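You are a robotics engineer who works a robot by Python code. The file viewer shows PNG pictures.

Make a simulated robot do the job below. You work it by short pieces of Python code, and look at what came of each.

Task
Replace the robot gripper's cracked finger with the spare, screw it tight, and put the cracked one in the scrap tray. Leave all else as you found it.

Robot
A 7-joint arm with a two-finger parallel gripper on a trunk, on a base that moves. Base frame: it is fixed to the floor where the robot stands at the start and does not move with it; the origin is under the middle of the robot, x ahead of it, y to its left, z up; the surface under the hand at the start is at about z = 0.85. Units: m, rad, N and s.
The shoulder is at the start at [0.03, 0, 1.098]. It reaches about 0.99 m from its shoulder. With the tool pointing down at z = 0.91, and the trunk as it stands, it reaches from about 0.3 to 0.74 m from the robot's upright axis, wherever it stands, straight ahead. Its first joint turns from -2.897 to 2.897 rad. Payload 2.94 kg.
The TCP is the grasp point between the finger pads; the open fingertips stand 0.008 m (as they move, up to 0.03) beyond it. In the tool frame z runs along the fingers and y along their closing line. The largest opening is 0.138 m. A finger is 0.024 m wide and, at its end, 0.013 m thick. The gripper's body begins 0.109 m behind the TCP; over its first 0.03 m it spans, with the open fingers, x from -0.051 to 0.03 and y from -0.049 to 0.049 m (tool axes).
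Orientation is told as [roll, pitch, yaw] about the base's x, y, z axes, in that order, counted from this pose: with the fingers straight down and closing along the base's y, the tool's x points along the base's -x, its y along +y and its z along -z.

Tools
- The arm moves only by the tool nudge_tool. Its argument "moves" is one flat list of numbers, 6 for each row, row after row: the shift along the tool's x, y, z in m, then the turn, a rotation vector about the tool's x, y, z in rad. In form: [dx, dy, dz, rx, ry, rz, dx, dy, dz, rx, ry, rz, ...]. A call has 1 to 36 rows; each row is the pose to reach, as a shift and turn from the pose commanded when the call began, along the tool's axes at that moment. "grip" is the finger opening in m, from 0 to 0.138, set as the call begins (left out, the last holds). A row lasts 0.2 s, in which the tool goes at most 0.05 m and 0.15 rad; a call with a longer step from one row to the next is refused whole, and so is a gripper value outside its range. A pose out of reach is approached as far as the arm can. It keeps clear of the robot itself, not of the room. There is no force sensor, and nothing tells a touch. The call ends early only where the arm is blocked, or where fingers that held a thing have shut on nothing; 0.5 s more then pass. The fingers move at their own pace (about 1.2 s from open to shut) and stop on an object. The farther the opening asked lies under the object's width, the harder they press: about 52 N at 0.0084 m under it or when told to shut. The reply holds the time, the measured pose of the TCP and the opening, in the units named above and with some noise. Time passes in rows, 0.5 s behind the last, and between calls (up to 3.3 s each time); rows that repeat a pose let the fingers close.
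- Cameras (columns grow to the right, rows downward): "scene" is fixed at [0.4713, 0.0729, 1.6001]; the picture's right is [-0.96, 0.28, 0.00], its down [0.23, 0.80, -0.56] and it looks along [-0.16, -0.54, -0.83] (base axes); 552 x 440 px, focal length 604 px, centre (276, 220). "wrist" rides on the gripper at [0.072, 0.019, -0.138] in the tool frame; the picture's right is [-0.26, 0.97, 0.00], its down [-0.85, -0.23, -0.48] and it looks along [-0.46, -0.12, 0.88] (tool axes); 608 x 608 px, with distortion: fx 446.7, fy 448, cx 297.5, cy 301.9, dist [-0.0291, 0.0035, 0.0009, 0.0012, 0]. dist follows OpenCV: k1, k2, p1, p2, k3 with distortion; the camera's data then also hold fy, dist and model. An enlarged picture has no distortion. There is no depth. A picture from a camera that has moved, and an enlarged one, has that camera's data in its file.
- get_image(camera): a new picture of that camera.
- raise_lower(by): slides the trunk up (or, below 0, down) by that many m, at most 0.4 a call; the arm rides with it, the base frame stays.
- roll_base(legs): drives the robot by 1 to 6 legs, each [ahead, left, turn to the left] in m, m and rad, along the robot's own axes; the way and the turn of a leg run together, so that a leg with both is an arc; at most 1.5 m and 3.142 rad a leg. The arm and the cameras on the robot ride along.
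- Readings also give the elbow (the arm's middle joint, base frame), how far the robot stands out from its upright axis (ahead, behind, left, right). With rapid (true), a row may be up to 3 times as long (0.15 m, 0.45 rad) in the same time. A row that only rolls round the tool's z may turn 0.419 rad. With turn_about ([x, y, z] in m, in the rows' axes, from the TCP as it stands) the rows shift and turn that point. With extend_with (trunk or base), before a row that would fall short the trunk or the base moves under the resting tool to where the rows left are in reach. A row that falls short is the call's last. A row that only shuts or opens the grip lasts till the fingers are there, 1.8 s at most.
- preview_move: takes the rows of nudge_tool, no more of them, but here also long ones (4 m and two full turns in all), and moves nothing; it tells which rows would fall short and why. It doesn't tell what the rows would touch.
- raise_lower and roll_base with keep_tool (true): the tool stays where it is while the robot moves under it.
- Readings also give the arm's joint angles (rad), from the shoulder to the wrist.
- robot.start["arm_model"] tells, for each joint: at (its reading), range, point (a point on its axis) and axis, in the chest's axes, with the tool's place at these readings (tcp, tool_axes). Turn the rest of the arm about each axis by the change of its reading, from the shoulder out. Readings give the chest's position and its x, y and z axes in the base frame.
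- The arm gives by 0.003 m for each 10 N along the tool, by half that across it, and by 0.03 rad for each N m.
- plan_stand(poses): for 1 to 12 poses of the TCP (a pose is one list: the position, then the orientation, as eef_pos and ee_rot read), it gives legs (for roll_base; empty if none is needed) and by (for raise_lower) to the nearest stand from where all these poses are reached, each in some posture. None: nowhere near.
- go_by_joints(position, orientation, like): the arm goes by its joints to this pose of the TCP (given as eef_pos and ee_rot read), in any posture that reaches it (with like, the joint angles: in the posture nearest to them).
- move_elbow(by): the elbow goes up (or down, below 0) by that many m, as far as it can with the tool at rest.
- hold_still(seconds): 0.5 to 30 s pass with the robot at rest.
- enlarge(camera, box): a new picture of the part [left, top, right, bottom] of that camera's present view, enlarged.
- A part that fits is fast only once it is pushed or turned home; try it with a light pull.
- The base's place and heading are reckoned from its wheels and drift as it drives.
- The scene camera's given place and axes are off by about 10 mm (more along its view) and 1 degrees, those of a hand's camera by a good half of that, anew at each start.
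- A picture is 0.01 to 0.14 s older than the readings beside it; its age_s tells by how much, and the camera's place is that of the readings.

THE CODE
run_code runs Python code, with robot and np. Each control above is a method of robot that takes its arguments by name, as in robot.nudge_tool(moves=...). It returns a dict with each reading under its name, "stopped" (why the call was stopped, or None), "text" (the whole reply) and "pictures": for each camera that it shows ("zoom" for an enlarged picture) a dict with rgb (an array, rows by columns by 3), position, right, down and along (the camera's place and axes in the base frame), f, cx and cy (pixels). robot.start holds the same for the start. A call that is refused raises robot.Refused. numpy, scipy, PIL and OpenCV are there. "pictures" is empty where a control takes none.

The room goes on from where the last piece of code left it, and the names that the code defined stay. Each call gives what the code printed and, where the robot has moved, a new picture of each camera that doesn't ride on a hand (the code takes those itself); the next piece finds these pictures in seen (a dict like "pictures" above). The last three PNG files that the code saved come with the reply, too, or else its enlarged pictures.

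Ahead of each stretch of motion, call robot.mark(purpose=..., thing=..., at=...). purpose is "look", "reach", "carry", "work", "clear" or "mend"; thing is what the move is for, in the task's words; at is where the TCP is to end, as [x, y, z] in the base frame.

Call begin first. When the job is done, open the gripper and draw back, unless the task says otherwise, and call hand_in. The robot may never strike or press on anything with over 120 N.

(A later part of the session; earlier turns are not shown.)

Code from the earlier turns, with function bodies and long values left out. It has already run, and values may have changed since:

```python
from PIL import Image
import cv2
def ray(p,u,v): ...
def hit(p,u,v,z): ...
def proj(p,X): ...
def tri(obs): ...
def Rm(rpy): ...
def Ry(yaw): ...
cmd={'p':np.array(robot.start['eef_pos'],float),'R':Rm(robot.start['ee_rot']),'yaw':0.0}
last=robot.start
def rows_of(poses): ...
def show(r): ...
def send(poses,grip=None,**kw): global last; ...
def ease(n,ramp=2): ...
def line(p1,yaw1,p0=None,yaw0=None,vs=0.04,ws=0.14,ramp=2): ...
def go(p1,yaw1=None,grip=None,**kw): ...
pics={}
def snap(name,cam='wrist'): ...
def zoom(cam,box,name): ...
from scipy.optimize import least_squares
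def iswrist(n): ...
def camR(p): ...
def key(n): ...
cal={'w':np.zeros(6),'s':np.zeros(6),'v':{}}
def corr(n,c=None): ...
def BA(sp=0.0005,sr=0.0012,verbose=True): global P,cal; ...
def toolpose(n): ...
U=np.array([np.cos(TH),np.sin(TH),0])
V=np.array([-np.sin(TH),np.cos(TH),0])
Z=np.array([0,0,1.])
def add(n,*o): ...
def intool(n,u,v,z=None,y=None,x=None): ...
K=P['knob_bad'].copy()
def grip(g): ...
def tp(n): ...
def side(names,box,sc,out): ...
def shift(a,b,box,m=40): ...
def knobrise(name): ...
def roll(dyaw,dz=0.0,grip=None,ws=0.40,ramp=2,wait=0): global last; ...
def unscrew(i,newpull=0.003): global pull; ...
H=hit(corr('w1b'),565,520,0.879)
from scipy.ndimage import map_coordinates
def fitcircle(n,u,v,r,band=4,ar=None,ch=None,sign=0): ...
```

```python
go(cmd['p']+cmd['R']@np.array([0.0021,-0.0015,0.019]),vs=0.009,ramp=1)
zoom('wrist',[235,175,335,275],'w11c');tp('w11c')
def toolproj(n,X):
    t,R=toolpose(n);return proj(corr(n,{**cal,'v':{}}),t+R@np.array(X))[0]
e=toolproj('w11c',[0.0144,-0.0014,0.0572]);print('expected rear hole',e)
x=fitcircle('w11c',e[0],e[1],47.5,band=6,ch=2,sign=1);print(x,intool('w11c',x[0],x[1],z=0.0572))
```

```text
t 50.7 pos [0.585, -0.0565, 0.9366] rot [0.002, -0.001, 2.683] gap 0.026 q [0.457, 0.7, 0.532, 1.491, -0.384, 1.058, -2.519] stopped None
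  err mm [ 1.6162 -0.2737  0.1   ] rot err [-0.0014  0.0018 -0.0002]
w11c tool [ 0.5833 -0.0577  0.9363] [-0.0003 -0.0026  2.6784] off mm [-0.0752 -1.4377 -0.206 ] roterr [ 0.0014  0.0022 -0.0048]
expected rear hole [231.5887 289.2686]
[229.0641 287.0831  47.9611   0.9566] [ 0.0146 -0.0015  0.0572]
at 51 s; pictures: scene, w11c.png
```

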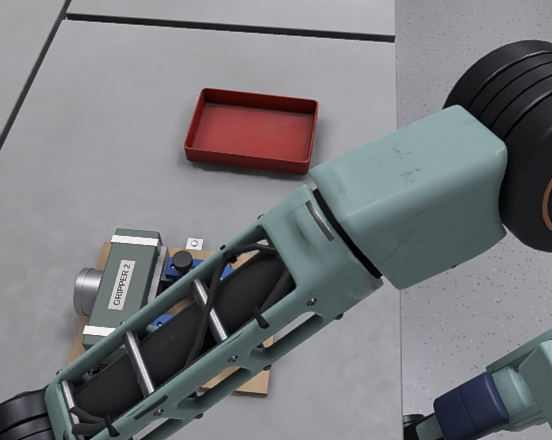

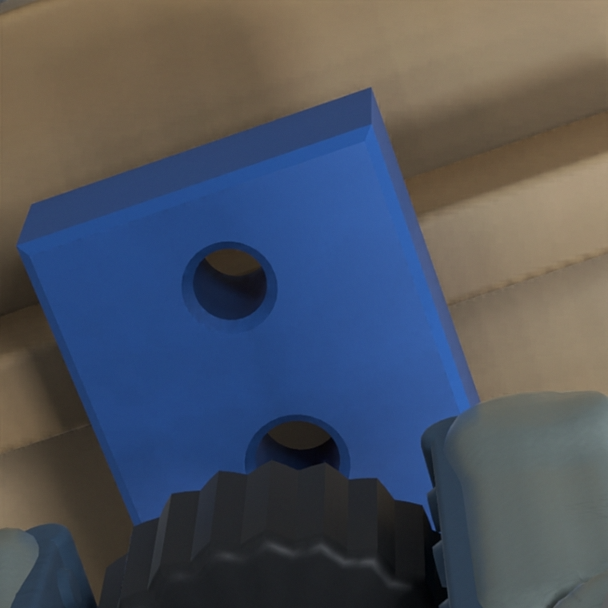

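```python
go(cmd['p']+cmd['R']@np.array([0.0001,-0.0001,0.0212]),vs=0.005,ramp=1)
zoom('wrist',[200,190,370,360],'w12a');tp('w12a')
print('hole shift',shift('w4a','w12a',(210,110,310,210)),'knob',shift('w9b','w12a',(200,230,370,320)))
```

```text
t 52.2 pos [0.584, -0.0579, 0.9162] rot [0.002, -0.001, 2.681] gap 0.026 q [0.45, 0.728, 0.52, 1.504, -0.4, 1.018, -2.508] stopped None
  err mm [ 0.4823 -1.7192  0.9   ] rot err [-0.0013  0.0018 -0.0022]
w12a tool [ 0.5846 -0.0568  0.9162] [-0.0005 -0.0016  2.678 ] off mm [ 1.0429 -0.6037  0.9248] roterr [ 0.0011  0.0012 -0.0052]
hole shift (1, -2, 0.842671811580658) knob (-33, 40, 0.3404218554496765)
at 52 s; pictures: scene, w12a.png
```

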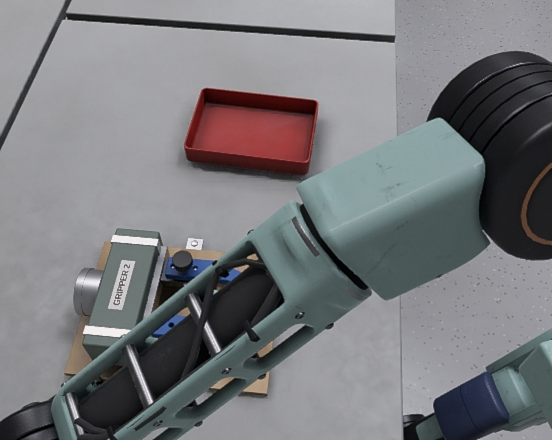

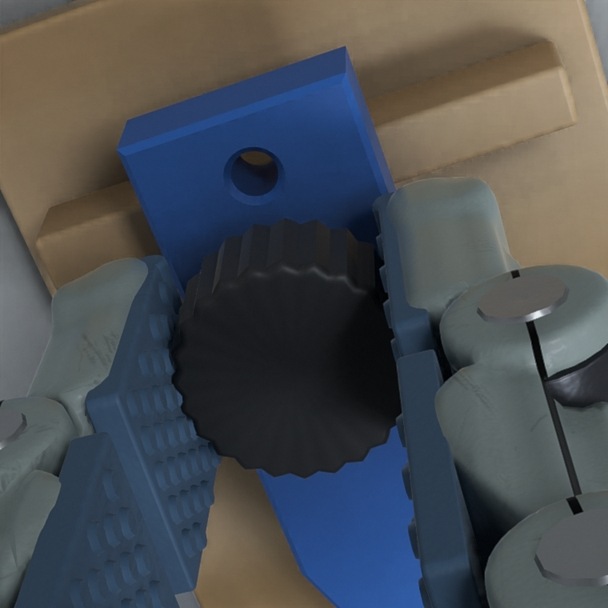

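```python
def path(pts,yaw1=None,r=0.03,vs=0.04,v0=0.012,v1=0.010,acc=0.012,yr=(0.0,1.0),ws=0.14):
    pts=[cmd['p'].copy()]+[np.array(p,float) for p in pts];D=[pts[0]]
    for i in range(1,len(pts)-1):
        a,b,c=pts[i-1:i+2];la=np.linalg.norm(a-b);lc=np.linalg.norm(c-b)
        A=b+(a-b)/la*min(r,la*0.5);C=b+(c-b)/lc*min(r,lc*0.5)
        D+=[(1-t)**2*A+2*t*(1-t)*b+t*t*C for t in np.linspace(0,1,20)]
    D=np.array(D+[pts[-1]]);S=np.r_[0,np.cumsum(np.linalg.norm(np.diff(D,axis=0),axis=1))];L=S[-1]
    y0=cmd['yaw'];y1=y0 if yaw1 is None else yaw1
    s=np.linspace(0,L,1000);f=np.clip((s/L-yr[0])/(yr[1]-yr[0]),0,1);f=0.5*f+0.5*f*f*(3-2*f);Y=y0+(y1-y0)*f
    v=np.minimum(vs,np.minimum(np.sqrt(v0**2*0.25+2*acc*s),np.sqrt(v1**2*0.25+2*acc*0.7*(L-s))))
    v=np.minimum(v,ws/np.maximum(np.abs(np.gradient(Y,s)),1e-9))
    T=np.r_[0,np.cumsum(np.diff(s)/v[1:])];n=int(np.ceil(T[-1]));ss=np.interp(np.arange(1,n+1)/n*T[-1],T,s)
    return [(np.array([np.interp(x,S,D[:,k]) for k in range(3)]),Ry(np.interp(x,s,Y))) for x in ss],y1
def gop(pts,yaw1=None,grip=None,wait=0,pre=False,**kw):
    ps,y=path(pts,yaw1,**kw);ps=[(cmd['p'].copy(),cmd['R'])]*wait+ps
    if pre: print(len(ps),robot.preview_move(moves=rows_of(ps))['text']);return
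    r=send(ps,grip);cmd['yaw']=y
    if r['stopped']:raise RuntimeError('stopped')
    return r
cmdH=cmd['p'].copy()
for nm,uv,z in [('outer kink',(368,258),.906),('inner kink',(487,149),.906),('rear',(67,232),.906),('seat front',(305,291),.894),('seat rear',(42,266),.894),('seat rear in',(75,121),.894)]:
    X=hit(corr('zs0'),*uv,z)-K;print(nm,round(X@U,4),round(X@V,4))
print('tips',intool('w4a',163,256,x=0.0107),intool('w4a',376,203,x=0.0107))
YF=2.750;UG=-0.028
G=np.array([K[0],K[1],0])+U*UG;off=np.array([0.0018,-0.0003,0.0002])
robot.mark(purpose='clear',thing="thumb screw, parked in the spare finger",at=list(map(float,cmd['p']+Z*0.03)))
send([(cmd['p'].copy(),cmd['R'])]+line(cmd['p']+Z*0.025,cmd['yaw'],vs=0.014,ramp=1),0.044)
zoom('wrist',[200,150,370,320],'w13a')
robot.mark(purpose='reach',thing="cracked finger",at=[float(G[0]),float(G[1]),0.926])
pts=[cmd['p']+Z*0.025-V*0.03,G+Z*0.965-off+V*0.025,G+Z*0.952-off]
gop(pts,YF,pre=True)
gop(pts,YF)
snap('w14');tp('w14');zoom('wrist',[190,110,390,310],'w14a')
```

```text
outer kink -0.0398 0.0131
inner kink -0.0605 -0.0135
rear 0.0227 0.0136
seat front -0.026 0.0166
seat rear 0.0294 0.0165
seat rear in 0.0295 -0.0167
tips [ 0.0107 -0.0127  0.0281] [0.0107 0.0121 0.0278]
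t 53.7 pos [0.5854, -0.0542, 0.9409] rot [0.002, -0.001, 2.683] gap 0.044 q [0.454, 0.698, 0.534, 1.485, -0.382, 1.065, -2.519] stopped None
  err mm [1.8823 1.9808 0.6   ] rot err [-0.0014  0.0018 -0.0002]
10 every row is in reach
t 56.2 pos [0.4727, -0.2618, 0.9505] rot [-0.002, 0.001, 2.752] gap 0.044 q [1.038, 0.613, 0.696, 1.662, -0.442, 1.03, -2.95] stopped None
  err mm [ 0.4246 -0.5418 -1.3   ] rot err [ 0.0015 -0.0017  0.002 ]
w14 tool [ 0.4726 -0.2617  0.9506] [-0.0024  0.0003  2.7451] off mm [ 0.329  -0.4387 -1.1727] roterr [ 0.0021 -0.0012 -0.0049]
at 56 s; pictures: scene, w13a.png, w14.png, w14a.png
```

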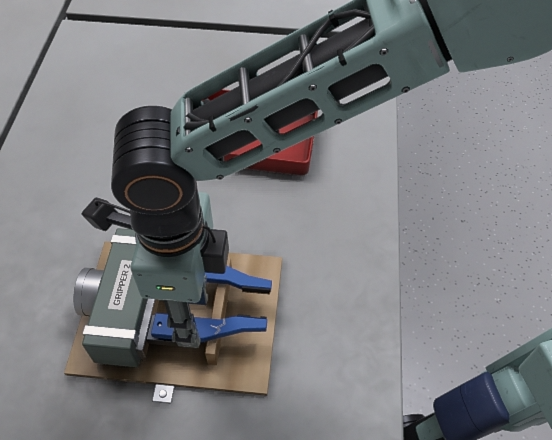

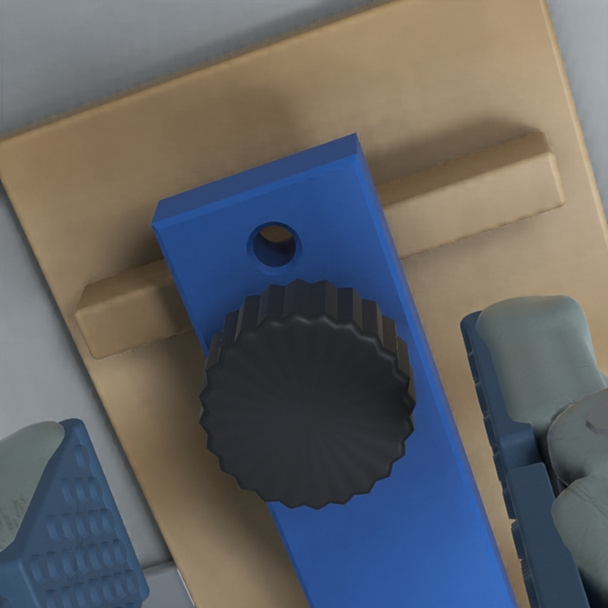

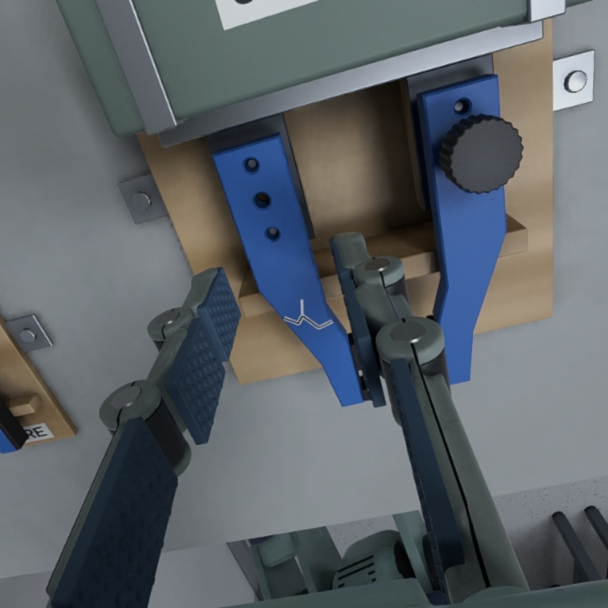

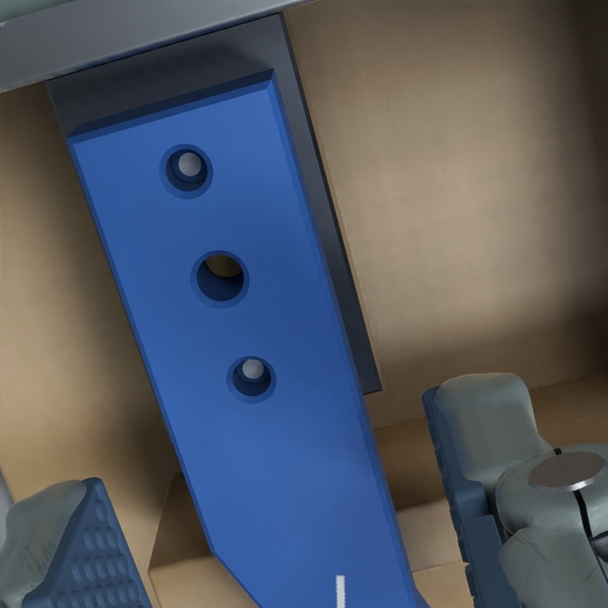

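```python
hs=[fitcircle('w14a',*c,band=3,ch=2,sign=1) for c in [(186,171,26.5),(220,279,28.5),(251.5,379.5,24.5)]]
for z in (0.044,0.045,0.046):
    Q=[intool('w14a',h[0],h[1],z=z) for h in hs];d=Q[0]-Q[2];print(z,Q,np.linalg.norm(d),np.arctan2(d[1],d[0]))
add('hole_bad_r',('w14a',*hs[0][:2]),('w9c',247.9,204.5));add('hole_bad_f',('w14a',*hs[2][:2]));add('hole_bad_c',('w14a',*hs[1][:2]),('w9c',311.1,370.9))
add('crack_tip',('w14a',340,576));add('tab1',('w14',577,82));add('tab2',('w14',140.5,201),('w10',581.5,99));add('tab3',('w14',27,336.5),('w10',400,267));add('bc1',('w14',240,384));add('bc2',('w14',553,317));add('hole_good_r',('w14',462,107))
add('sp_c',('w10c',280.6,358.9),('w1b',565,520));add('sp_r',('w10c',217.1,192.4),('w1b',541,566),('w11c',229.1,287.1))
BA(sp=0.0007)
```

```text
0.044 [array([ 0.0433, -0.0014,  0.044 ]), array([ 0.028 , -0.0013,  0.044 ]), array([ 0.0134, -0.0013,  0.044 ])] 0.0298863096791882 -0.0019260850359403233
0.045 [array([ 0.0431, -0.0016,  0.045 ]), array([ 0.0278, -0.0014,  0.045 ]), array([ 0.0131, -0.0015,  0.045 ])] 0.030050875825751517 -0.0019260850359404237
0.046 [array([ 0.043 , -0.0017,  0.046 ]), array([ 0.0275, -0.0016,  0.046 ]), array([ 0.0128, -0.0016,  0.046 ])] 0.030215441972314825 -0.001926085035940409
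cost 53.128807522700626 140 w [ 0.0059 -0.0038 -0.0018 -0.0022  0.001   0.0041] [0.0005 0.0023 0.0042 0.0013 0.0014 0.0021] s [-0.0032 -0.0033  0.0002  0.0064  0.0158  0.0105]
(np.float64(0.0706), np.float64(-0.4085), np.float64(1.2512)) [ 0.0002  0.0001 -0.      0.0001 -0.0003 -0.0004]
(np.float64(0.3609), np.float64(-0.2653), np.float64(1.218)) [-0.0001  0.0004  0.0004 -0.0003  0.0002 -0.0009]
(np.float64(0.5314), np.float64(-0.3076), np.float64(1.0886)) [ 0.0004 -0.0007  0.0002 -0.0003 -0.0003  0.0012]
(np.float64(0.5419), np.float64(-0.216), np.float64(1.1692)) [-0.0006 -0.0002 -0.0005  0.0003 -0.0002 -0.0006]
(np.float64(0.5559), np.float64(-0.3206), np.float64(1.1197)) [ 0.0002 -0.0005 -0.0002 -0.0003 -0.0002  0.0001]
(np.float64(0.5564), np.float64(-0.3235), np.float64(1.1043)) [ 0.      0.0003 -0.0003  0.0002  0.0005  0.0009]
(np.float64(0.6376), np.float64(-0.1073), np.float64(1.0933)) [-0.0005  0.0001  0.0003  0.      0.0004 -0.0002]
(np.float64(0.6394), np.float64(-0.1073), np.float64(1.0741)) [ 0.0003  0.0004  0.0001  0.0003 -0.0001 -0.0001]
knob_bad [ 0.4998 -0.2722  0.9265] [0.3834 0.3662 4.8481] []
knob_good [ 0.4673 -0.3499  0.9265] [0.4149 0.4267 4.8472] []
hole_bad_f [ 0.4857 -0.2665  0.906 ] [0.3748 0.3565 4.854 ] []
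hole_bad_r [ 0.5137 -0.2781  0.9064] [0.3984 0.3829 4.8598] []
hole_good_f [ 0.4534 -0.344   0.906 ] [0.4137 0.4302 4.8571] []
hole_good_r [ 0.4812 -0.3556  0.9058] [0.4542 0.4764 4.8802] []
crack_tip [ 0.4532 -0.2571  0.9067] [0.3653 0.3433 4.8506] []
crack_j [ 0.446  -0.2519  0.9069] [0.3693 0.3471 4.8558] []
crack_e [ 0.4361 -0.2543  0.9068] [0.3702 0.3474 4.8552] []
lab1 [ 0.5699 -0.3088  0.9224] [0.4955 0.4893 4.8712] []
lab2 [ 0.5533 -0.3021  0.9222] [0.4669 0.4572 4.8592] []
lab3 [ 0.543  -0.3737  0.9222] [0.5801 0.6062 4.8694] []
lab4 [ 0.5265 -0.3664  0.9224] [0.5094 0.5225 4.8639] []
tab1 [ 0.4438 -0.416   0.8544] [0.5275 0.5526 4.8897] []
tab2 [ 0.5304 -0.2092  0.8543] [0.4395 0.424  4.8816] [('w3d', [3.2, 0.7])]
bc1 [ 0.4059 -0.1705  0.8558] [0.5786 0.5438 4.9321] []
bc2 [ 0.3294 -0.3543  0.8566] [0.7181 0.5528 4.9199] []
tip_bad_o [ 0.3879 -0.2343  0.9056] [0.4012 0.3762 4.8622] [('zs1', [-0.5, 3.2]), ('w3', [2.3, 1.3])]
tip_bad_i [ 0.3834 -0.2451  0.9054] [0.4023 0.3797 4.8628] []
tip_good_o [ 0.3621 -0.2967  0.9059] [0.4255 0.4154 4.8596] [('zw0', [2.0, -1.3])]
strap2 [ 0.542  -0.2698  0.9226] [0.453  0.4394 4.8621] []
strap3 [ 0.5989 -0.2935  0.9225] [0.5506 0.5196 4.8706] []
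plate1 [ 0.4824 -0.3921  0.8996] [0.6512 0.7897 5.0388] []
bar1 [ 0.4572 -0.2248  0.8942] [0.4054 0.3681 4.8822] []
tab3 [ 0.5161 -0.0879  0.8545] [0.5866 0.6487 4.8858] []
hole_bad_c [ 0.4985 -0.2709  0.901 ] [0.8164 0.877  5.7863] []
sp_c [ 0.5833 -0.0566  0.8787] [0.6206 0.7403 4.8992] []
sp_r [ 0.5971 -0.0624  0.8785] [0.6145 0.7378 4.9046] []
at 56 s; pictures: none, as the robot has not moved
```

```python
go(cmd['p']+cmd['R']@np.array([0.0,-0.0012,0.0257]),vs=0.01,ramp=1)
grip(0.018)
zoom('wrist',[170,120,370,320],'w15a');tp('w15a');zoom('scene',[140,295,232,368],'s15')
cmdSeat=cmd['p'].copy()
robot.mark(purpose='carry',thing="cracked finger, to the scrap tray",at=[0.27,-0.57,0.885])
go(cmd['p']+Z*0.03,vs=0.008,ramp=2)
zoom('wrist',[170,120,370,320],'w16a');tp('w16a');zoom('scene',[140,295,232,368],'s16')
Image.fromarray(pics['w15a']['rgb']).save('w15a.png')
```

```text
t 57.4 pos [0.4718, -0.2605, 0.9259] rot [-0.002, -0.001, 2.752] gap 0.044 q [1.019, 0.646, 0.674, 1.686, -0.468, 0.977, -2.929] stopped None
  err mm [-0.9334 -0.351  -0.2   ] rot err [0.0022 0.0002 0.002 ]
t 58.4 pos [0.4717, -0.2605, 0.9259] rot [-0.002, -0.001, 2.752] gap 0.028 q [1.019, 0.646, 0.674, 1.686, -0.468, 0.977, -2.929] stopped None
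  err mm [-1.0334 -0.351  -0.2   ] rot err [0.0022 0.0002 0.002 ]
w15a tool [ 0.473  -0.261   0.9254] [-0.003   0.0008  2.7477] off mm [ 0.2408 -0.8596 -0.697 ] roterr [ 0.0024 -0.0018 -0.0023]
t 59.9 pos [0.4728, -0.2604, 0.9562] rot [-0.002, 0.001, 2.752] gap 0.028 q [1.037, 0.604, 0.698, 1.658, -0.435, 1.038, -2.951] stopped None
  err mm [ 0.0666 -0.251   0.1   ] rot err [ 0.0015 -0.0017  0.002 ]
w16a tool [ 0.4725 -0.2611  0.9552] [-0.0017  0.0008  2.749 ] off mm [-0.2764 -0.991  -0.9236] roterr [ 0.0013 -0.0014 -0.001 ]
at 60 s; pictures: scene, w16a.png, s16.png, w15a.png
```

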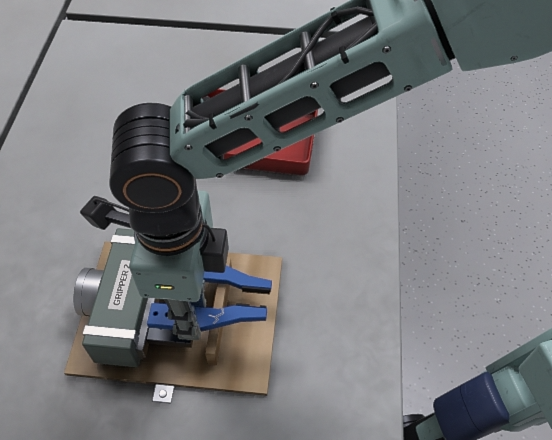

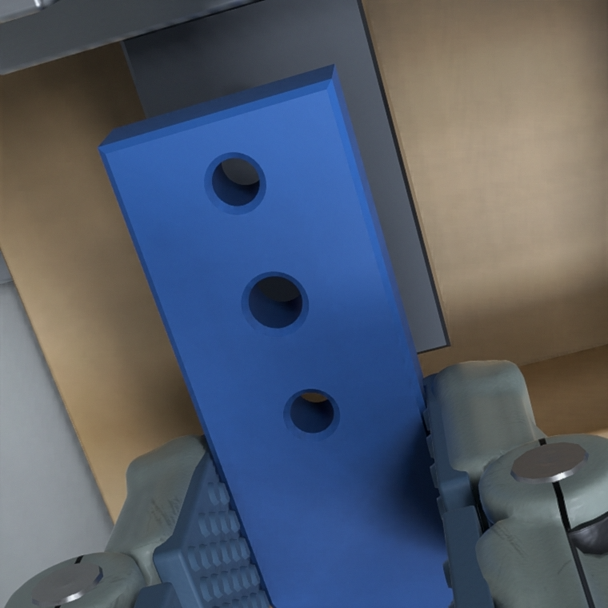

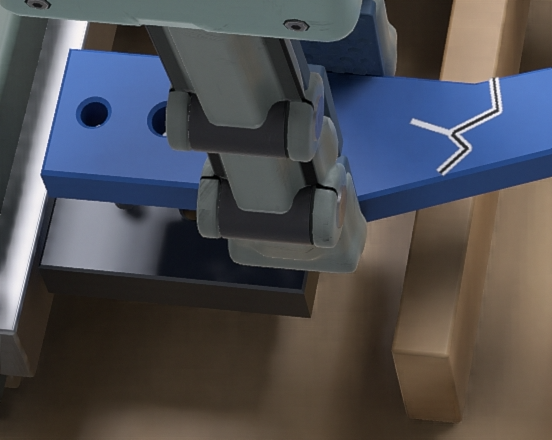

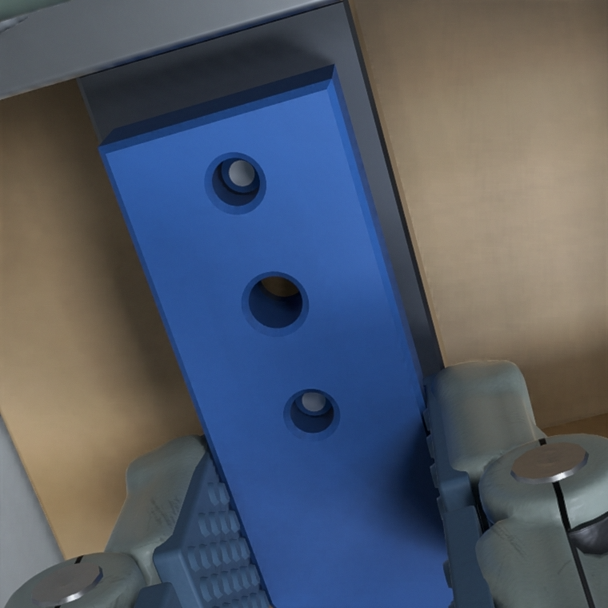

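```python
snap('w16');zoom('wrist',[40,20,600,580],'w16w')
C=[]
for o in [[('ztray',77,70),('s0',318,100.5),('w2',254,593)],[('ztray',519,132),('s0',309,161),('w2',224,520)],[('ztray',453,573),('s0',185.5,146),('w2',418,497)],[('ztray',86,530),('s0',203.5,89.5),('w2',427,576)]]:
    X,e=tri([(corr(a),u,v) for a,u,v in o]);C.append(X);print(X,np.round(e,4))
C=np.array(C);TC=C.mean(0);dl=(C[1]-C[0]+C[2]-C[3])/2;ds=(C[3]-C[0]+C[2]-C[1])/2
print(TC,np.linalg.norm(dl),np.arctan2(dl[1],dl[0]),np.linalg.norm(ds),np.arctan2(ds[1],ds[0]))
print('tab corner',tri([(corr('w2e'),142,208),(corr('w3d'),59,512)]),tri([(corr('w2d'),361,519),(corr('w3b'),561,178),(corr('w1e'),47,105)]))
Q=[intool('w15a',*h,z=0.0192) for h in [(236,183),(275,303),(312,413)]];print(Q,np.linalg.norm(Q[0]-Q[2]))
Image.fromarray(pics['w16']['rgb']).save('w16.png')
```

```text
[ 0.1882 -0.6108  0.8845] [0.0028 0.0022 0.0027]
[ 0.2456 -0.4919  0.883 ] [0.0014 0.0033 0.0024]
[ 0.4195 -0.5749  0.8849] [0.0015 0.0013 0.0012]
[ 0.3625 -0.6963  0.8831] [0.001  0.0022 0.0012]
[ 0.304  -0.5935  0.8839] 0.13306040498585306 1.1269086317079076 0.1933890345190259 -0.45045925688187355
tab corner (array([ 0.5337, -0.1962,  0.8357]), [0.011411231447842065, 0.011411231447841981]) (array([ 0.4295, -0.4202,  0.8513]), [7.35165927490542e-05, 5.942543301849181e-05, 4.4762333903649646e-05])
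[array([ 0.0436, -0.0001,  0.0192]), array([ 0.0287, -0.    ,  0.0192]), array([0.0139, 0.0002, 0.0192])] 0.02968402133281024
at 60 s; pictures: w16w.png, w16.png
```

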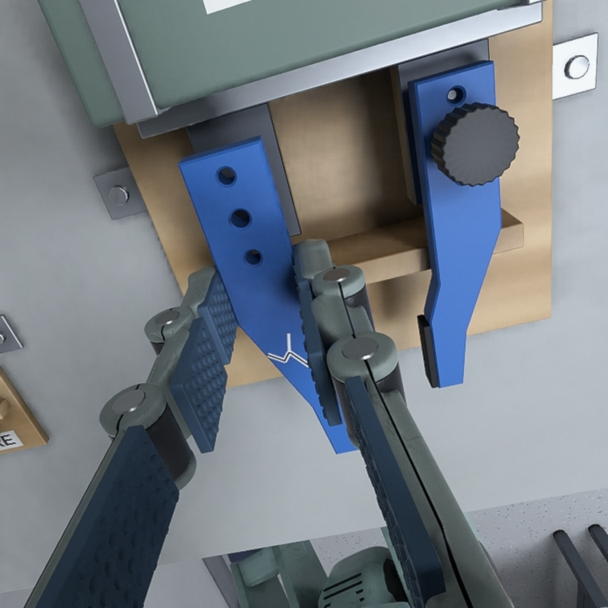

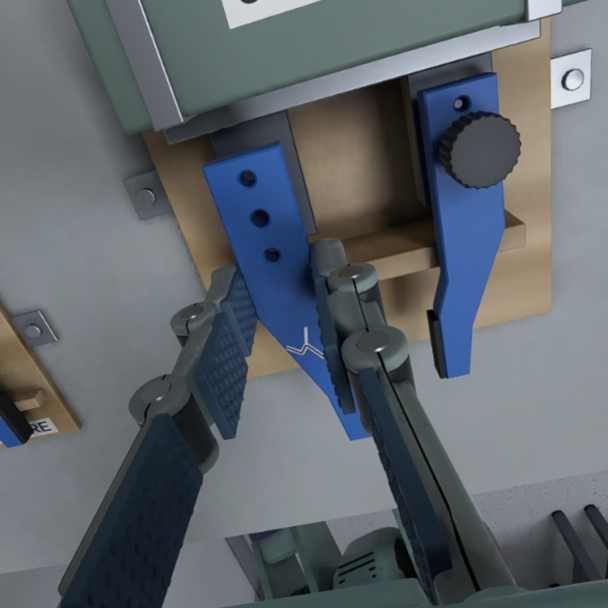

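```python
YT=2.28
T=np.array([TC[0],TC[1],0])-Ry(YT)@np.array([-0.0195,0.005,0])
robot.mark(purpose='carry',thing="cracked finger, to the scrap tray",at=[float(T[0]),float(T[1]),0.885])
pts=[cmd['p']+Z*0.03-U*0.008,T+Z*0.965,T+Z*0.8855]
gop(pts,YT,pre=True,yr=(0.05,0.85),v1=0.006)
gop(pts,YT,yr=(0.05,0.85),v1=0.006,r=0.04)
snap('w17');tp('w17');zoom('wrist',[170,120,370,320],'w17a');zoom('scene',[170,60,330,188],'s17');zoom('scene',[140,295,232,368],'s17b')
print(shift('w16a','w17a',(190,140,350,450)))
Image.fromarray(pics['w17']['rgb']).save('w17.png')
```

```text
16 every row is in reach
t 63.3 pos [0.3224, -0.6045, 0.8855] rot [0.0, -0.002, 2.279] gap 0.028 q [1.522, 1.344, 1.272, 0.852, -1.204, 1.504, -2.995] stopped None
  err mm [1.9545 0.5116 0.    ] rot err [ 0.0015  0.0013 -0.001 ]
w17 tool [ 0.3232 -0.6052  0.8851] [ 0.001  -0.0011  2.2769] off mm [ 2.7257 -0.1573 -0.4432] roterr [ 0.0002  0.0014 -0.0031]
(-1, 0, 0.9521147012710571)
at 63 s; pictures: scene, s17.png, s17b.png, w17.png
```

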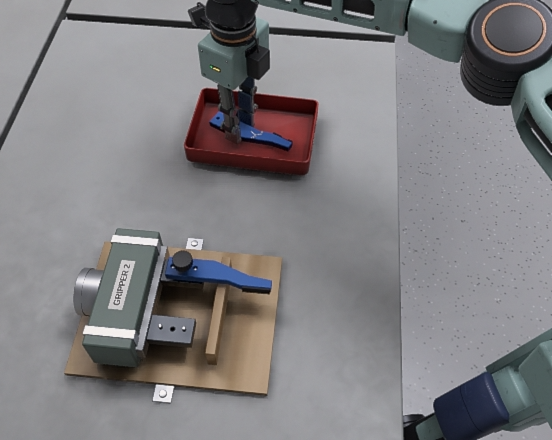

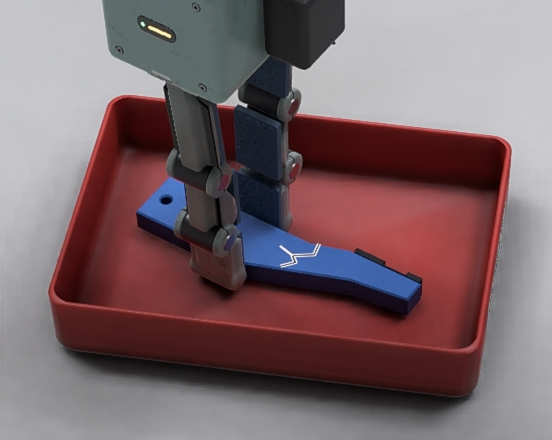

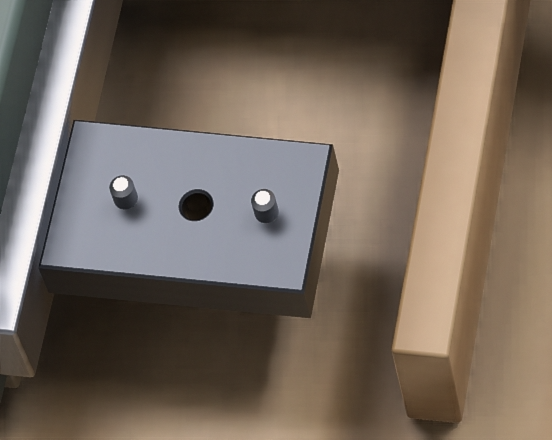

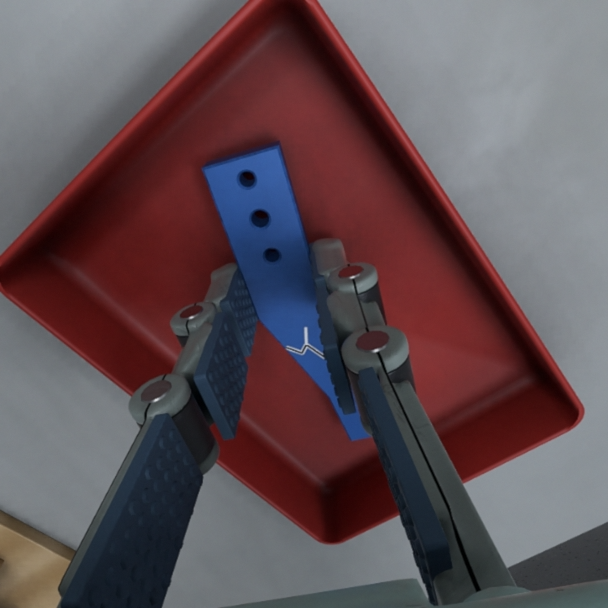

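```python
robot.mark(purpose='clear',thing="cracked finger, in the scrap tray",at=list(map(float,cmd['p']+Z*0.04)))
grip(0.044)
zoom('wrist',[170,120,370,320],'w18a');print('drop',shift('w17a','w18a',(190,140,350,450)))
GS=P['sp_c']*[1,1,0]+U*(-0.0285)
robot.mark(purpose='reach',thing="spare finger",at=[float(GS[0]),float(GS[1]),0.898])
o=np.array([0.001,0,0.0003])
pts=[cmd['p']*[1,1,0]+Z*1.0,GS+Z*0.985-o,GS+Z*0.9235-o]
gop(pts,YF,pre=True,yr=(0.2,0.9),r=0.05,vs=0.047)
gop(pts,YF,yr=(0.2,0.9),r=0.05,vs=0.047)
snap('w19');tp('w19');zoom('wrist',[190,110,390,310],'w19a');zoom('scene',[170,60,330,188],'s19')
```

```text
t 63.8 pos [0.3222, -0.6046, 0.8854] rot [0.0, -0.001, 2.279] gap 0.0439 q [1.522, 1.344, 1.272, 0.853, -1.204, 1.504, -2.995] stopped None
  err mm [ 1.7545  0.4116 -0.1   ] rot err [ 0.0008  0.0007 -0.001 ]
drop (0, 0, 0.9903214573860168)
20 every row is in reach
t 68.3 pos [0.5563, -0.0465, 0.923] rot [-0.001, -0.001, 2.746] gap 0.0439 q [0.901, 1.239, 1.504, 1.623, -1.241, 1.489, -2.051] stopped None
  err mm [ 0.2985 -0.7918 -0.2   ] rot err [ 0.0013  0.0005 -0.004 ]
w19 tool [ 0.5567 -0.0459  0.9228] [-0.0016 -0.001   2.7452] off mm [ 0.6956 -0.2304 -0.3981] roterr [ 0.0019  0.0003 -0.0048]
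at 68 s; pictures: scene, w19.png, w19a.png, s19.png
```

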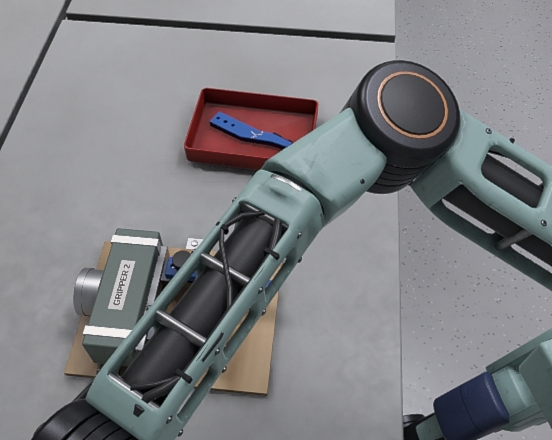

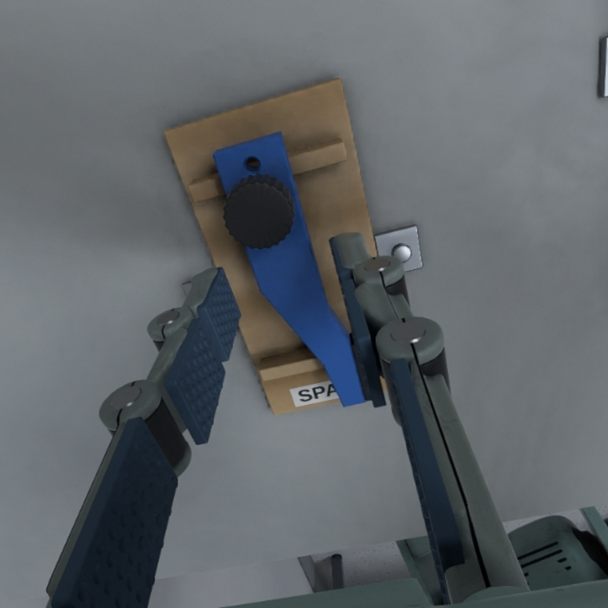

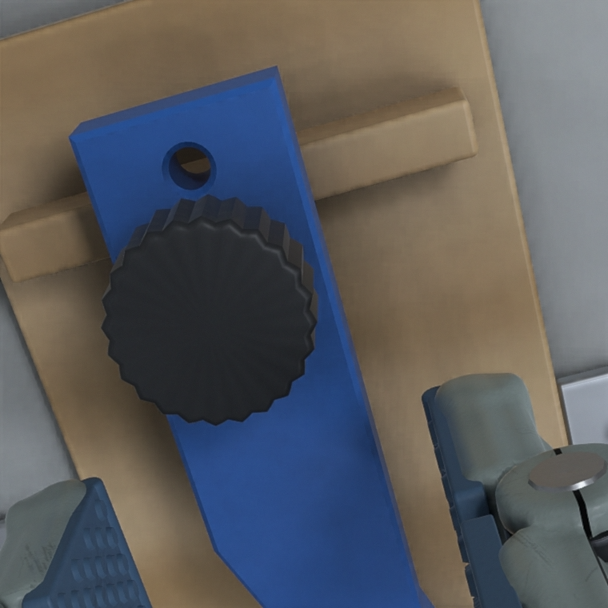

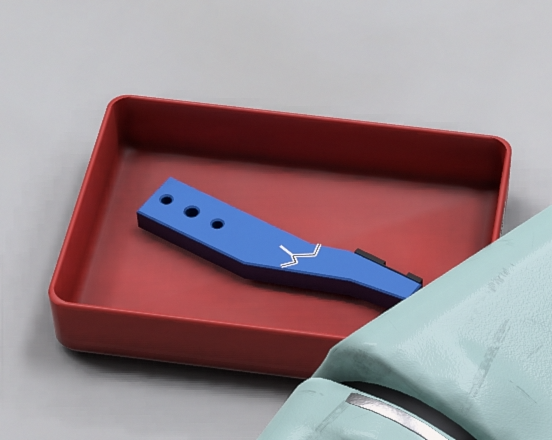

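```python
print(last['elbow'])
h=fitcircle('w19a',189,167.5,26.5,band=3,ch=2,sign=1);print(h,hs[0],intool('w19a',h[0],h[1],z=0.0447))
go(cmd['p']+cmd['R']@np.array([0.0002,-0.0011,0.0255]),vs=0.01,ramp=1)
grip(0.018)
zoom('wrist',[170,120,370,320],'w20a');tp('w20a');snap('w20')
print(shift('w15a','w20a',(90,60,350,170)))
```

```text
[0.2695, -0.2495, 1.212]
[187.6629 165.0019  25.4817   0.9286] [185.7539 171.2939  26.9616   1.0217] [ 0.0441 -0.0007  0.0447]
t 69.5 pos [0.5599, -0.0457, 0.8972] rot [-0.001, -0.001, 2.746] gap 0.0439 q [0.892, 1.265, 1.461, 1.634, -1.269, 1.447, -2.042] stopped None
  err mm [ 3.2938 -0.9322 -0.5   ] rot err [ 0.0013  0.0005 -0.004 ]
t 70.5 pos [0.5598, -0.0456, 0.8969] rot [-0.001, 0.001, 2.746] gap 0.028 q [0.892, 1.265, 1.461, 1.635, -1.269, 1.445, -2.042] stopped None
  err mm [ 3.1938 -0.8322 -0.8   ] rot err [ 0.0005 -0.0013 -0.004 ]
w20a tool [ 0.5583 -0.0465  0.8979] [-0.0015 -0.0012  2.744 ] off mm [ 1.7161 -1.7067  0.2125] roterr [ 0.0018  0.0005 -0.006 ]
(1, 12, 0.3522672653198242)
at 71 s; pictures: scene, w20a.png, w20.png
```

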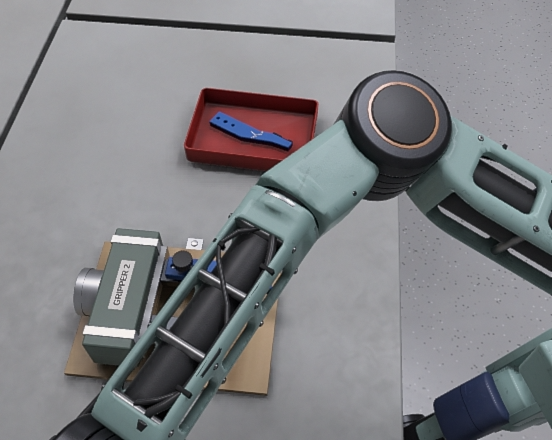

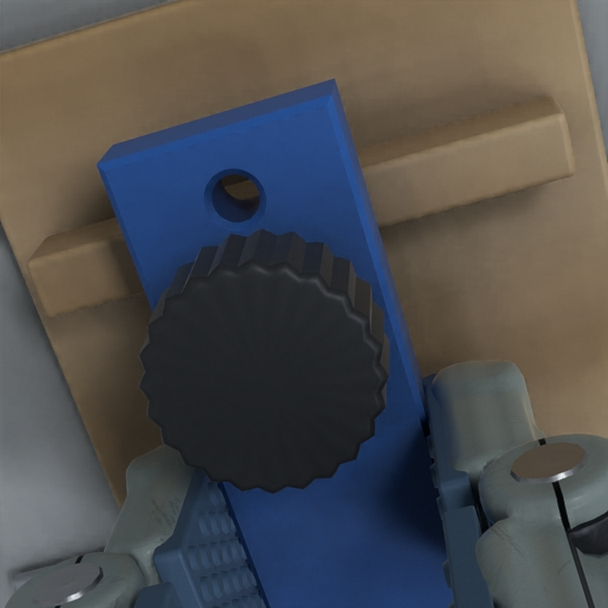

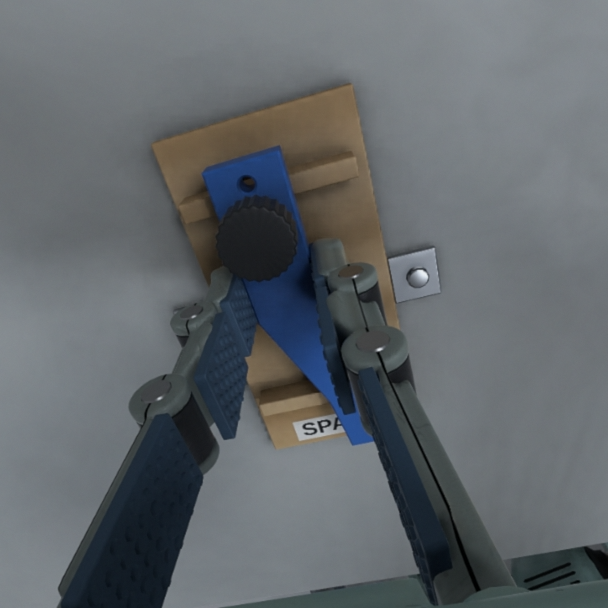

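```python
S=cmdSeat+Ry(YF)@np.array([0.0015,0.0004,0])-np.array([0.001,0,0])
robot.mark(purpose='carry',thing="spare finger, onto the gripper's pins",at=list(map(float,S)))
pts=[cmd['p']*[1,1,0]+Z*0.965,S*[1,1,0]+Z*0.975,S+Z*0.0135]
gop(pts,YF,pre=True)
gop(pts,YF,r=0.035,vs=0.035,v1=0.005,acc=0.009)
snap('w21');tp('w21');zoom('wrist',[170,120,370,320],'w21a');zoom('wrist',[195,115,297,217],'w21c');zoom('scene',[140,295,232,368],'s21')
```

```text
11 every row is in reach
t 73.4 pos [0.4738, -0.2618, 0.939] rot [-0.001, -0.001, 2.746] gap 0.028 q [1.379, 1.251, 1.571, 1.67, -1.251, 1.541, -2.461] stopped None
  err mm [ 0.8328 -0.7088 -0.6   ] rot err [ 0.0013  0.0005 -0.004 ]
w21 tool [ 0.4737 -0.2613  0.9384] [-0.0018 -0.0013  2.7447] off mm [ 0.7274 -0.1739 -1.1725] roterr [ 0.0022  0.0005 -0.0053]
at 73 s; pictures: scene, w21a.png, w21c.png, s21.png
```

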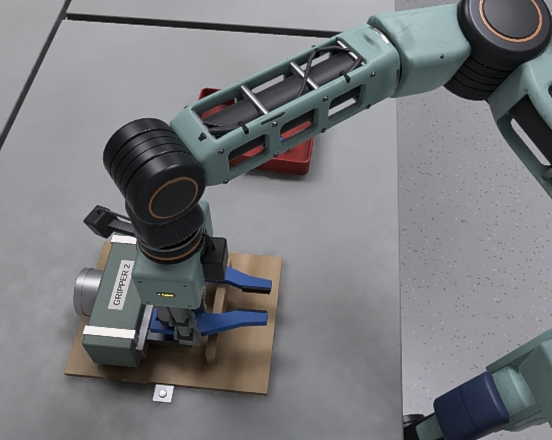

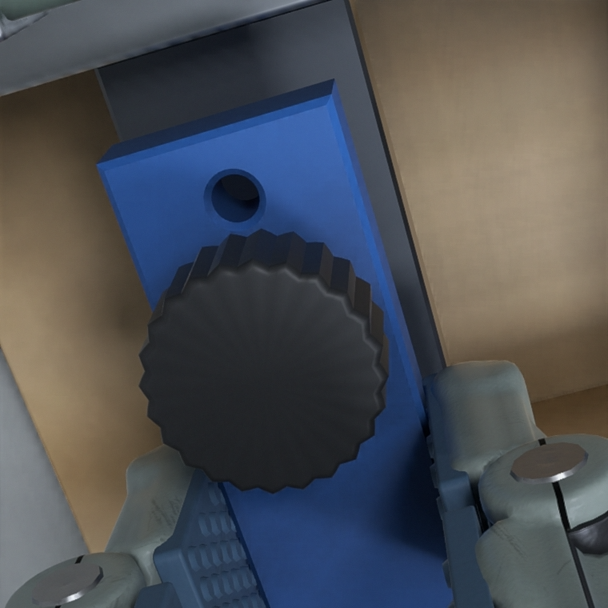

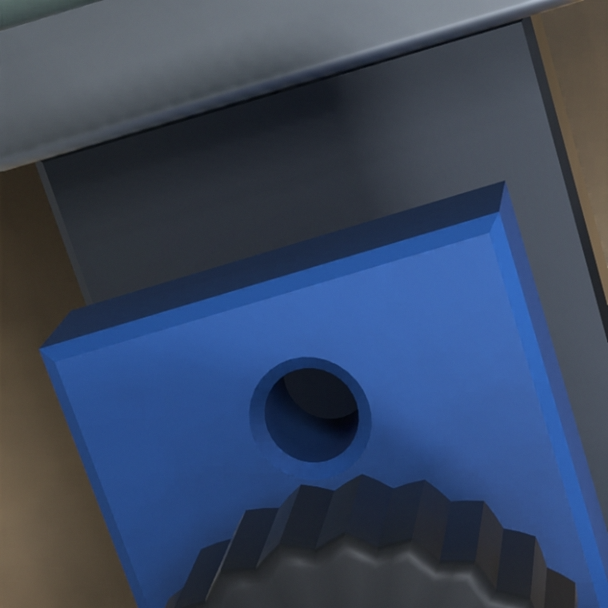

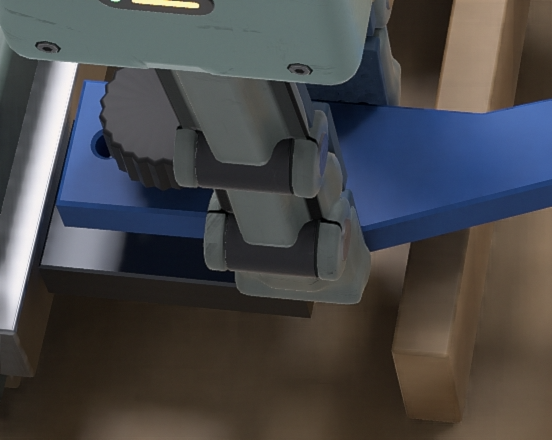

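```python
zoom('wrist',[420,30,608,218],'w21b');zoom('wrist',[300,370,402,472],'w21d');zoom('scene',[205,270,297,343],'s21b')
```

```text
at 73 s; pictures: w21b.png, w21d.png, s21b.png
```

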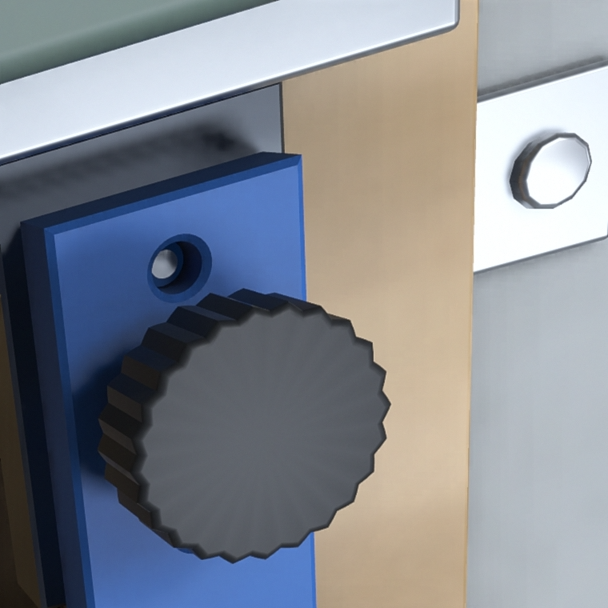

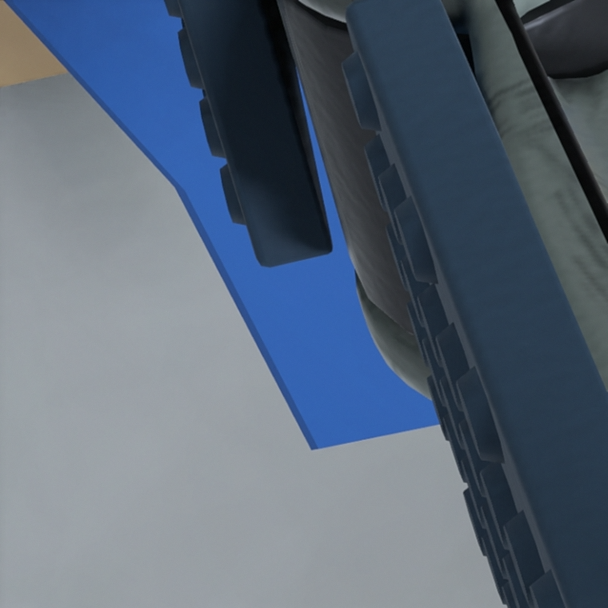

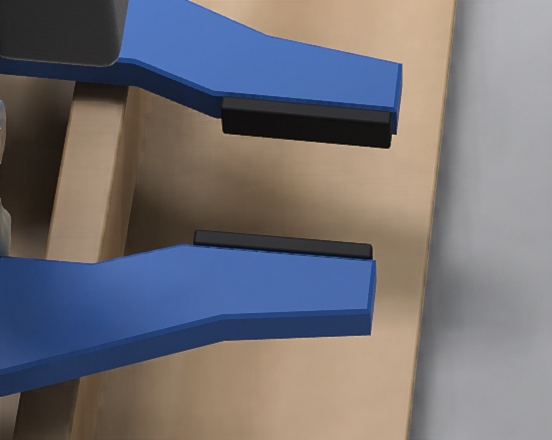

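View /workdir/runs/start0/w21.png

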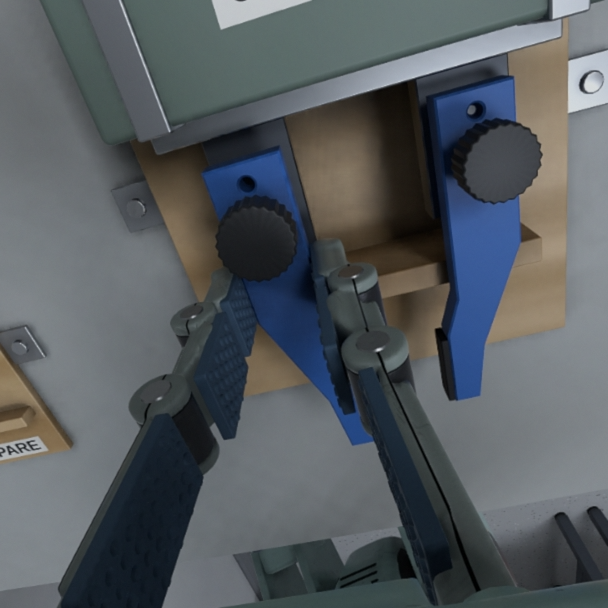

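```python
add('hole_good_r',('w21b',179.5,268));add('knob_good',('w21b',261.5,431.5));add('tab1',('w21b',559,171));add('tab2',('w21',135.5,208));add('tab3',('w21',19.5,347.5));add('bc2',('w21',564,326));add('tip_good_o',('w21',480,396));add('lab2',('w21',221,29),('w14',224,30))
add('seat_ri',('w21c',521,21),('s17b',75,122),('w14a',280,15),('w15a',343,3),('w3a',346,24));
add('seat_ro',('w21c',44,161),('w14a',50,82),('w15a',84,78),('s17b',42,265),('w9a',133,130));add('seat_ri',('w9a',351,54))
add('hole_bad_r',('w15a',236,183));add('hole_bad_f',('w15a',312,413))
h=fitcircle('w21c',310.5,417,60.5,band=3,ch=2,sign=1,ar=(130,400));print(h)
h2=fitcircle('s21',106,145,15,band=2.5,ch=2,sign=1,ar=(95,255));print(h2)
add('n_hole',('w21c',310.5,417),('s21',106,145))
add('n_tip',('w21d',315,448),('s21b',370,309))
add('n_kink',('w21d',181,188),('s21b',222,314))
add('n_ro',('w21c',53,362),('s21',62,202))
add('o_ro',('w9c',65,175),('zs0',71,230),('w2a',378,155))
BA(sp=0.0007)
for a,b in [('n_hole','hole_bad_r'),('n_ro','o_ro'),('n_tip','tip_bad_o')]:
    d=P[a]-P[b];print(a,np.round([d@U*1000,d@V*1000,d[2]*1000],2))
side(['zs0','s21'],(40,100,160,270),4,'cmp.png')
```

```text
[308.9126 415.2475  60.7306   0.9635]
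[ 96.4046 144.6909   6.0861   1.7248]
cost 72.79739335594931 185 w [ 0.0059 -0.0039 -0.0022 -0.0025  0.0009  0.0043] [0.0005 0.0024 0.0042 0.0012 0.0013 0.002 ] s [-0.0028 -0.0006  0.0003  0.0095  0.0156  0.0126]
(np.float64(0.0706), np.float64(-0.4085), np.float64(1.2512)) [ 0.0001  0.0001 -0.0001  0.0002 -0.0001 -0.0005]
(np.float64(0.3609), np.float64(-0.2653), np.float64(1.218)) [-0.      0.0005  0.0002 -0.0004  0.0002 -0.0011]
(np.float64(0.5314), np.float64(-0.3076), np.float64(1.0886)) [ 0.0003 -0.0004  0.0001 -0.0005 -0.0004  0.0016]
(np.float64(0.5318), np.float64(-0.3068), np.float64(1.0634)) [ 0.0002 -0.0002  0.0005  0.0001 -0.0001  0.0002]
(np.float64(0.5327), np.float64(-0.3072), np.float64(1.0763)) [ 0.     -0.0005  0.0001  0.0003  0.0003  0.0002]
(np.float64(0.5419), np.float64(-0.216), np.float64(1.1692)) [-0.0008 -0.0003 -0.0007  0.0002 -0.0003 -0.0008]
(np.float64(0.5559), np.float64(-0.3206), np.float64(1.1197)) [ 0.0002 -0.0004  0.     -0.0003 -0.0001 -0.0001]
(np.float64(0.5564), np.float64(-0.3235), np.float64(1.1043)) [-0.0001  0.0005 -0.0005  0.0001  0.0005  0.0008]
(np.float64(0.6376), np.float64(-0.1073), np.float64(1.0933)) [-0.0005  0.0002  0.0003  0.0001  0.0004 -0.0002]
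(np.float64(0.6394), np.float64(-0.1073), np.float64(1.0741)) [ 0.0003  0.0005  0.0001  0.0003 -0.0001 -0.0001]
knob_bad [ 0.4998 -0.2721  0.9265] [0.3736 0.3621 4.872 ] [('w1c', [1.6, -2.1]), ('zs0', [-2.2, -1.7])]
knob_good [ 0.4673 -0.35    0.9264] [0.3967 0.4074 4.8706] [('w1e', [-2.1, 0.8]), ('w21b', [-0.1, 2.3])]
hole_bad_f [ 0.4858 -0.2664  0.9061] [0.3611 0.3489 4.8737] [('zs0', [-1.3, 2.2])]
hole_bad_r [ 0.5137 -0.278   0.9067] [0.386  0.3771 4.8796] []
hole_good_f [ 0.4533 -0.3439  0.906 ] [0.3942 0.4125 4.8797] []
hole_good_r [ 0.4811 -0.3555  0.906 ] [0.4342 0.4542 4.9057] [('w3b', [0.2, 2.2]), ('w21b', [-0.3, -2.1])]
crack_tip [ 0.4532 -0.257   0.9067] [0.3505 0.3343 4.8731] []
crack_j [ 0.446  -0.2519  0.9069] [0.3537 0.3381 4.8788] []
crack_e [ 0.4361 -0.2542  0.9069] [0.3535 0.3367 4.8784] []
lab1 [ 0.5699 -0.3089  0.9225] [0.4864 0.4861 4.894 ] [('w1g', [-2.0, 1.1])]
lab2 [ 0.5532 -0.3021  0.9222] [0.4516 0.4466 4.8812] []
lab3 [ 0.543  -0.3737  0.9222] [0.5679 0.5991 4.8922] []
lab4 [ 0.5265 -0.3664  0.9225] [0.4954 0.5113 4.8868] []
tab1 [ 0.4437 -0.4161  0.8545] [0.5026 0.5188 4.9077] []
tab2 [ 0.5305 -0.2091  0.8545] [0.4327 0.4257 4.898 ] [('w3d', [3.0, 0.9])]
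bc1 [ 0.406  -0.1704  0.856 ] [0.5674 0.5376 4.9492] []
bc2 [ 0.3293 -0.3543  0.8565] [0.6898 0.5005 4.931 ] []
tip_bad_o [ 0.3878 -0.2342  0.9056] [0.3785 0.3602 4.8841] [('zs1', [-0.2, 2.7]), ('w3', [2.3, 1.3])]
tip_bad_i [ 0.3834 -0.245   0.9054] [0.3788 0.3624 4.8853] []
tip_good_o [ 0.362  -0.2966  0.9059] [0.3964 0.3843 4.8774] [('zw0', [2.1, -1.4])]
strap2 [ 0.542  -0.2698  0.9227] [0.4452 0.4385 4.8846] []
strap3 [ 0.599  -0.2935  0.9226] [0.5418 0.5191 4.8923] []
plate1 [ 0.4821 -0.3919  0.9003] [0.6179 0.7605 5.0369] []
bar1 [ 0.4572 -0.2247  0.8943] [0.3933 0.3631 4.9039] []
tab3 [ 0.5161 -0.0878  0.8545] [0.5791 0.6474 4.8995] []
hole_bad_c [ 0.4986 -0.2709  0.9014] [0.7644 0.8157 5.6716] []
sp_c [ 0.5834 -0.0566  0.8788] [0.6201 0.7296 4.9149] []
sp_r [ 0.5972 -0.0623  0.8786] [0.6133 0.7275 4.9194] []
seat_ri [ 0.5203 -0.2986  0.895 ] [0.3982 0.397  4.9118] [('w3a', [-0.8, -2.6])]
seat_ro [ 0.5329 -0.2685  0.8943] [0.4086 0.412  4.8962] []
n_hole [ 0.513  -0.2777  0.9214] [0.3991 0.3955 4.8894] [('s21', [3.2, -1.2])]
n_tip [ 0.3869 -0.2357  0.9208] [0.4373 0.3831 4.8717] []
n_kink [ 0.416  -0.2434  0.9211] [0.4056 0.3622 4.8706] []
n_ro [ 0.5245 -0.2679  0.9211] [0.4058 0.4051 4.8782] []
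o_ro [ 0.5253 -0.2686  0.9062] [0.4034 0.3945 4.8832] []
n_hole [-0.83 -0.03 14.65]
n_ro [-0.96  0.34 14.84]
n_tip [-0.3  -1.74 15.16]
at 73 s; pictures: cmp.png
```

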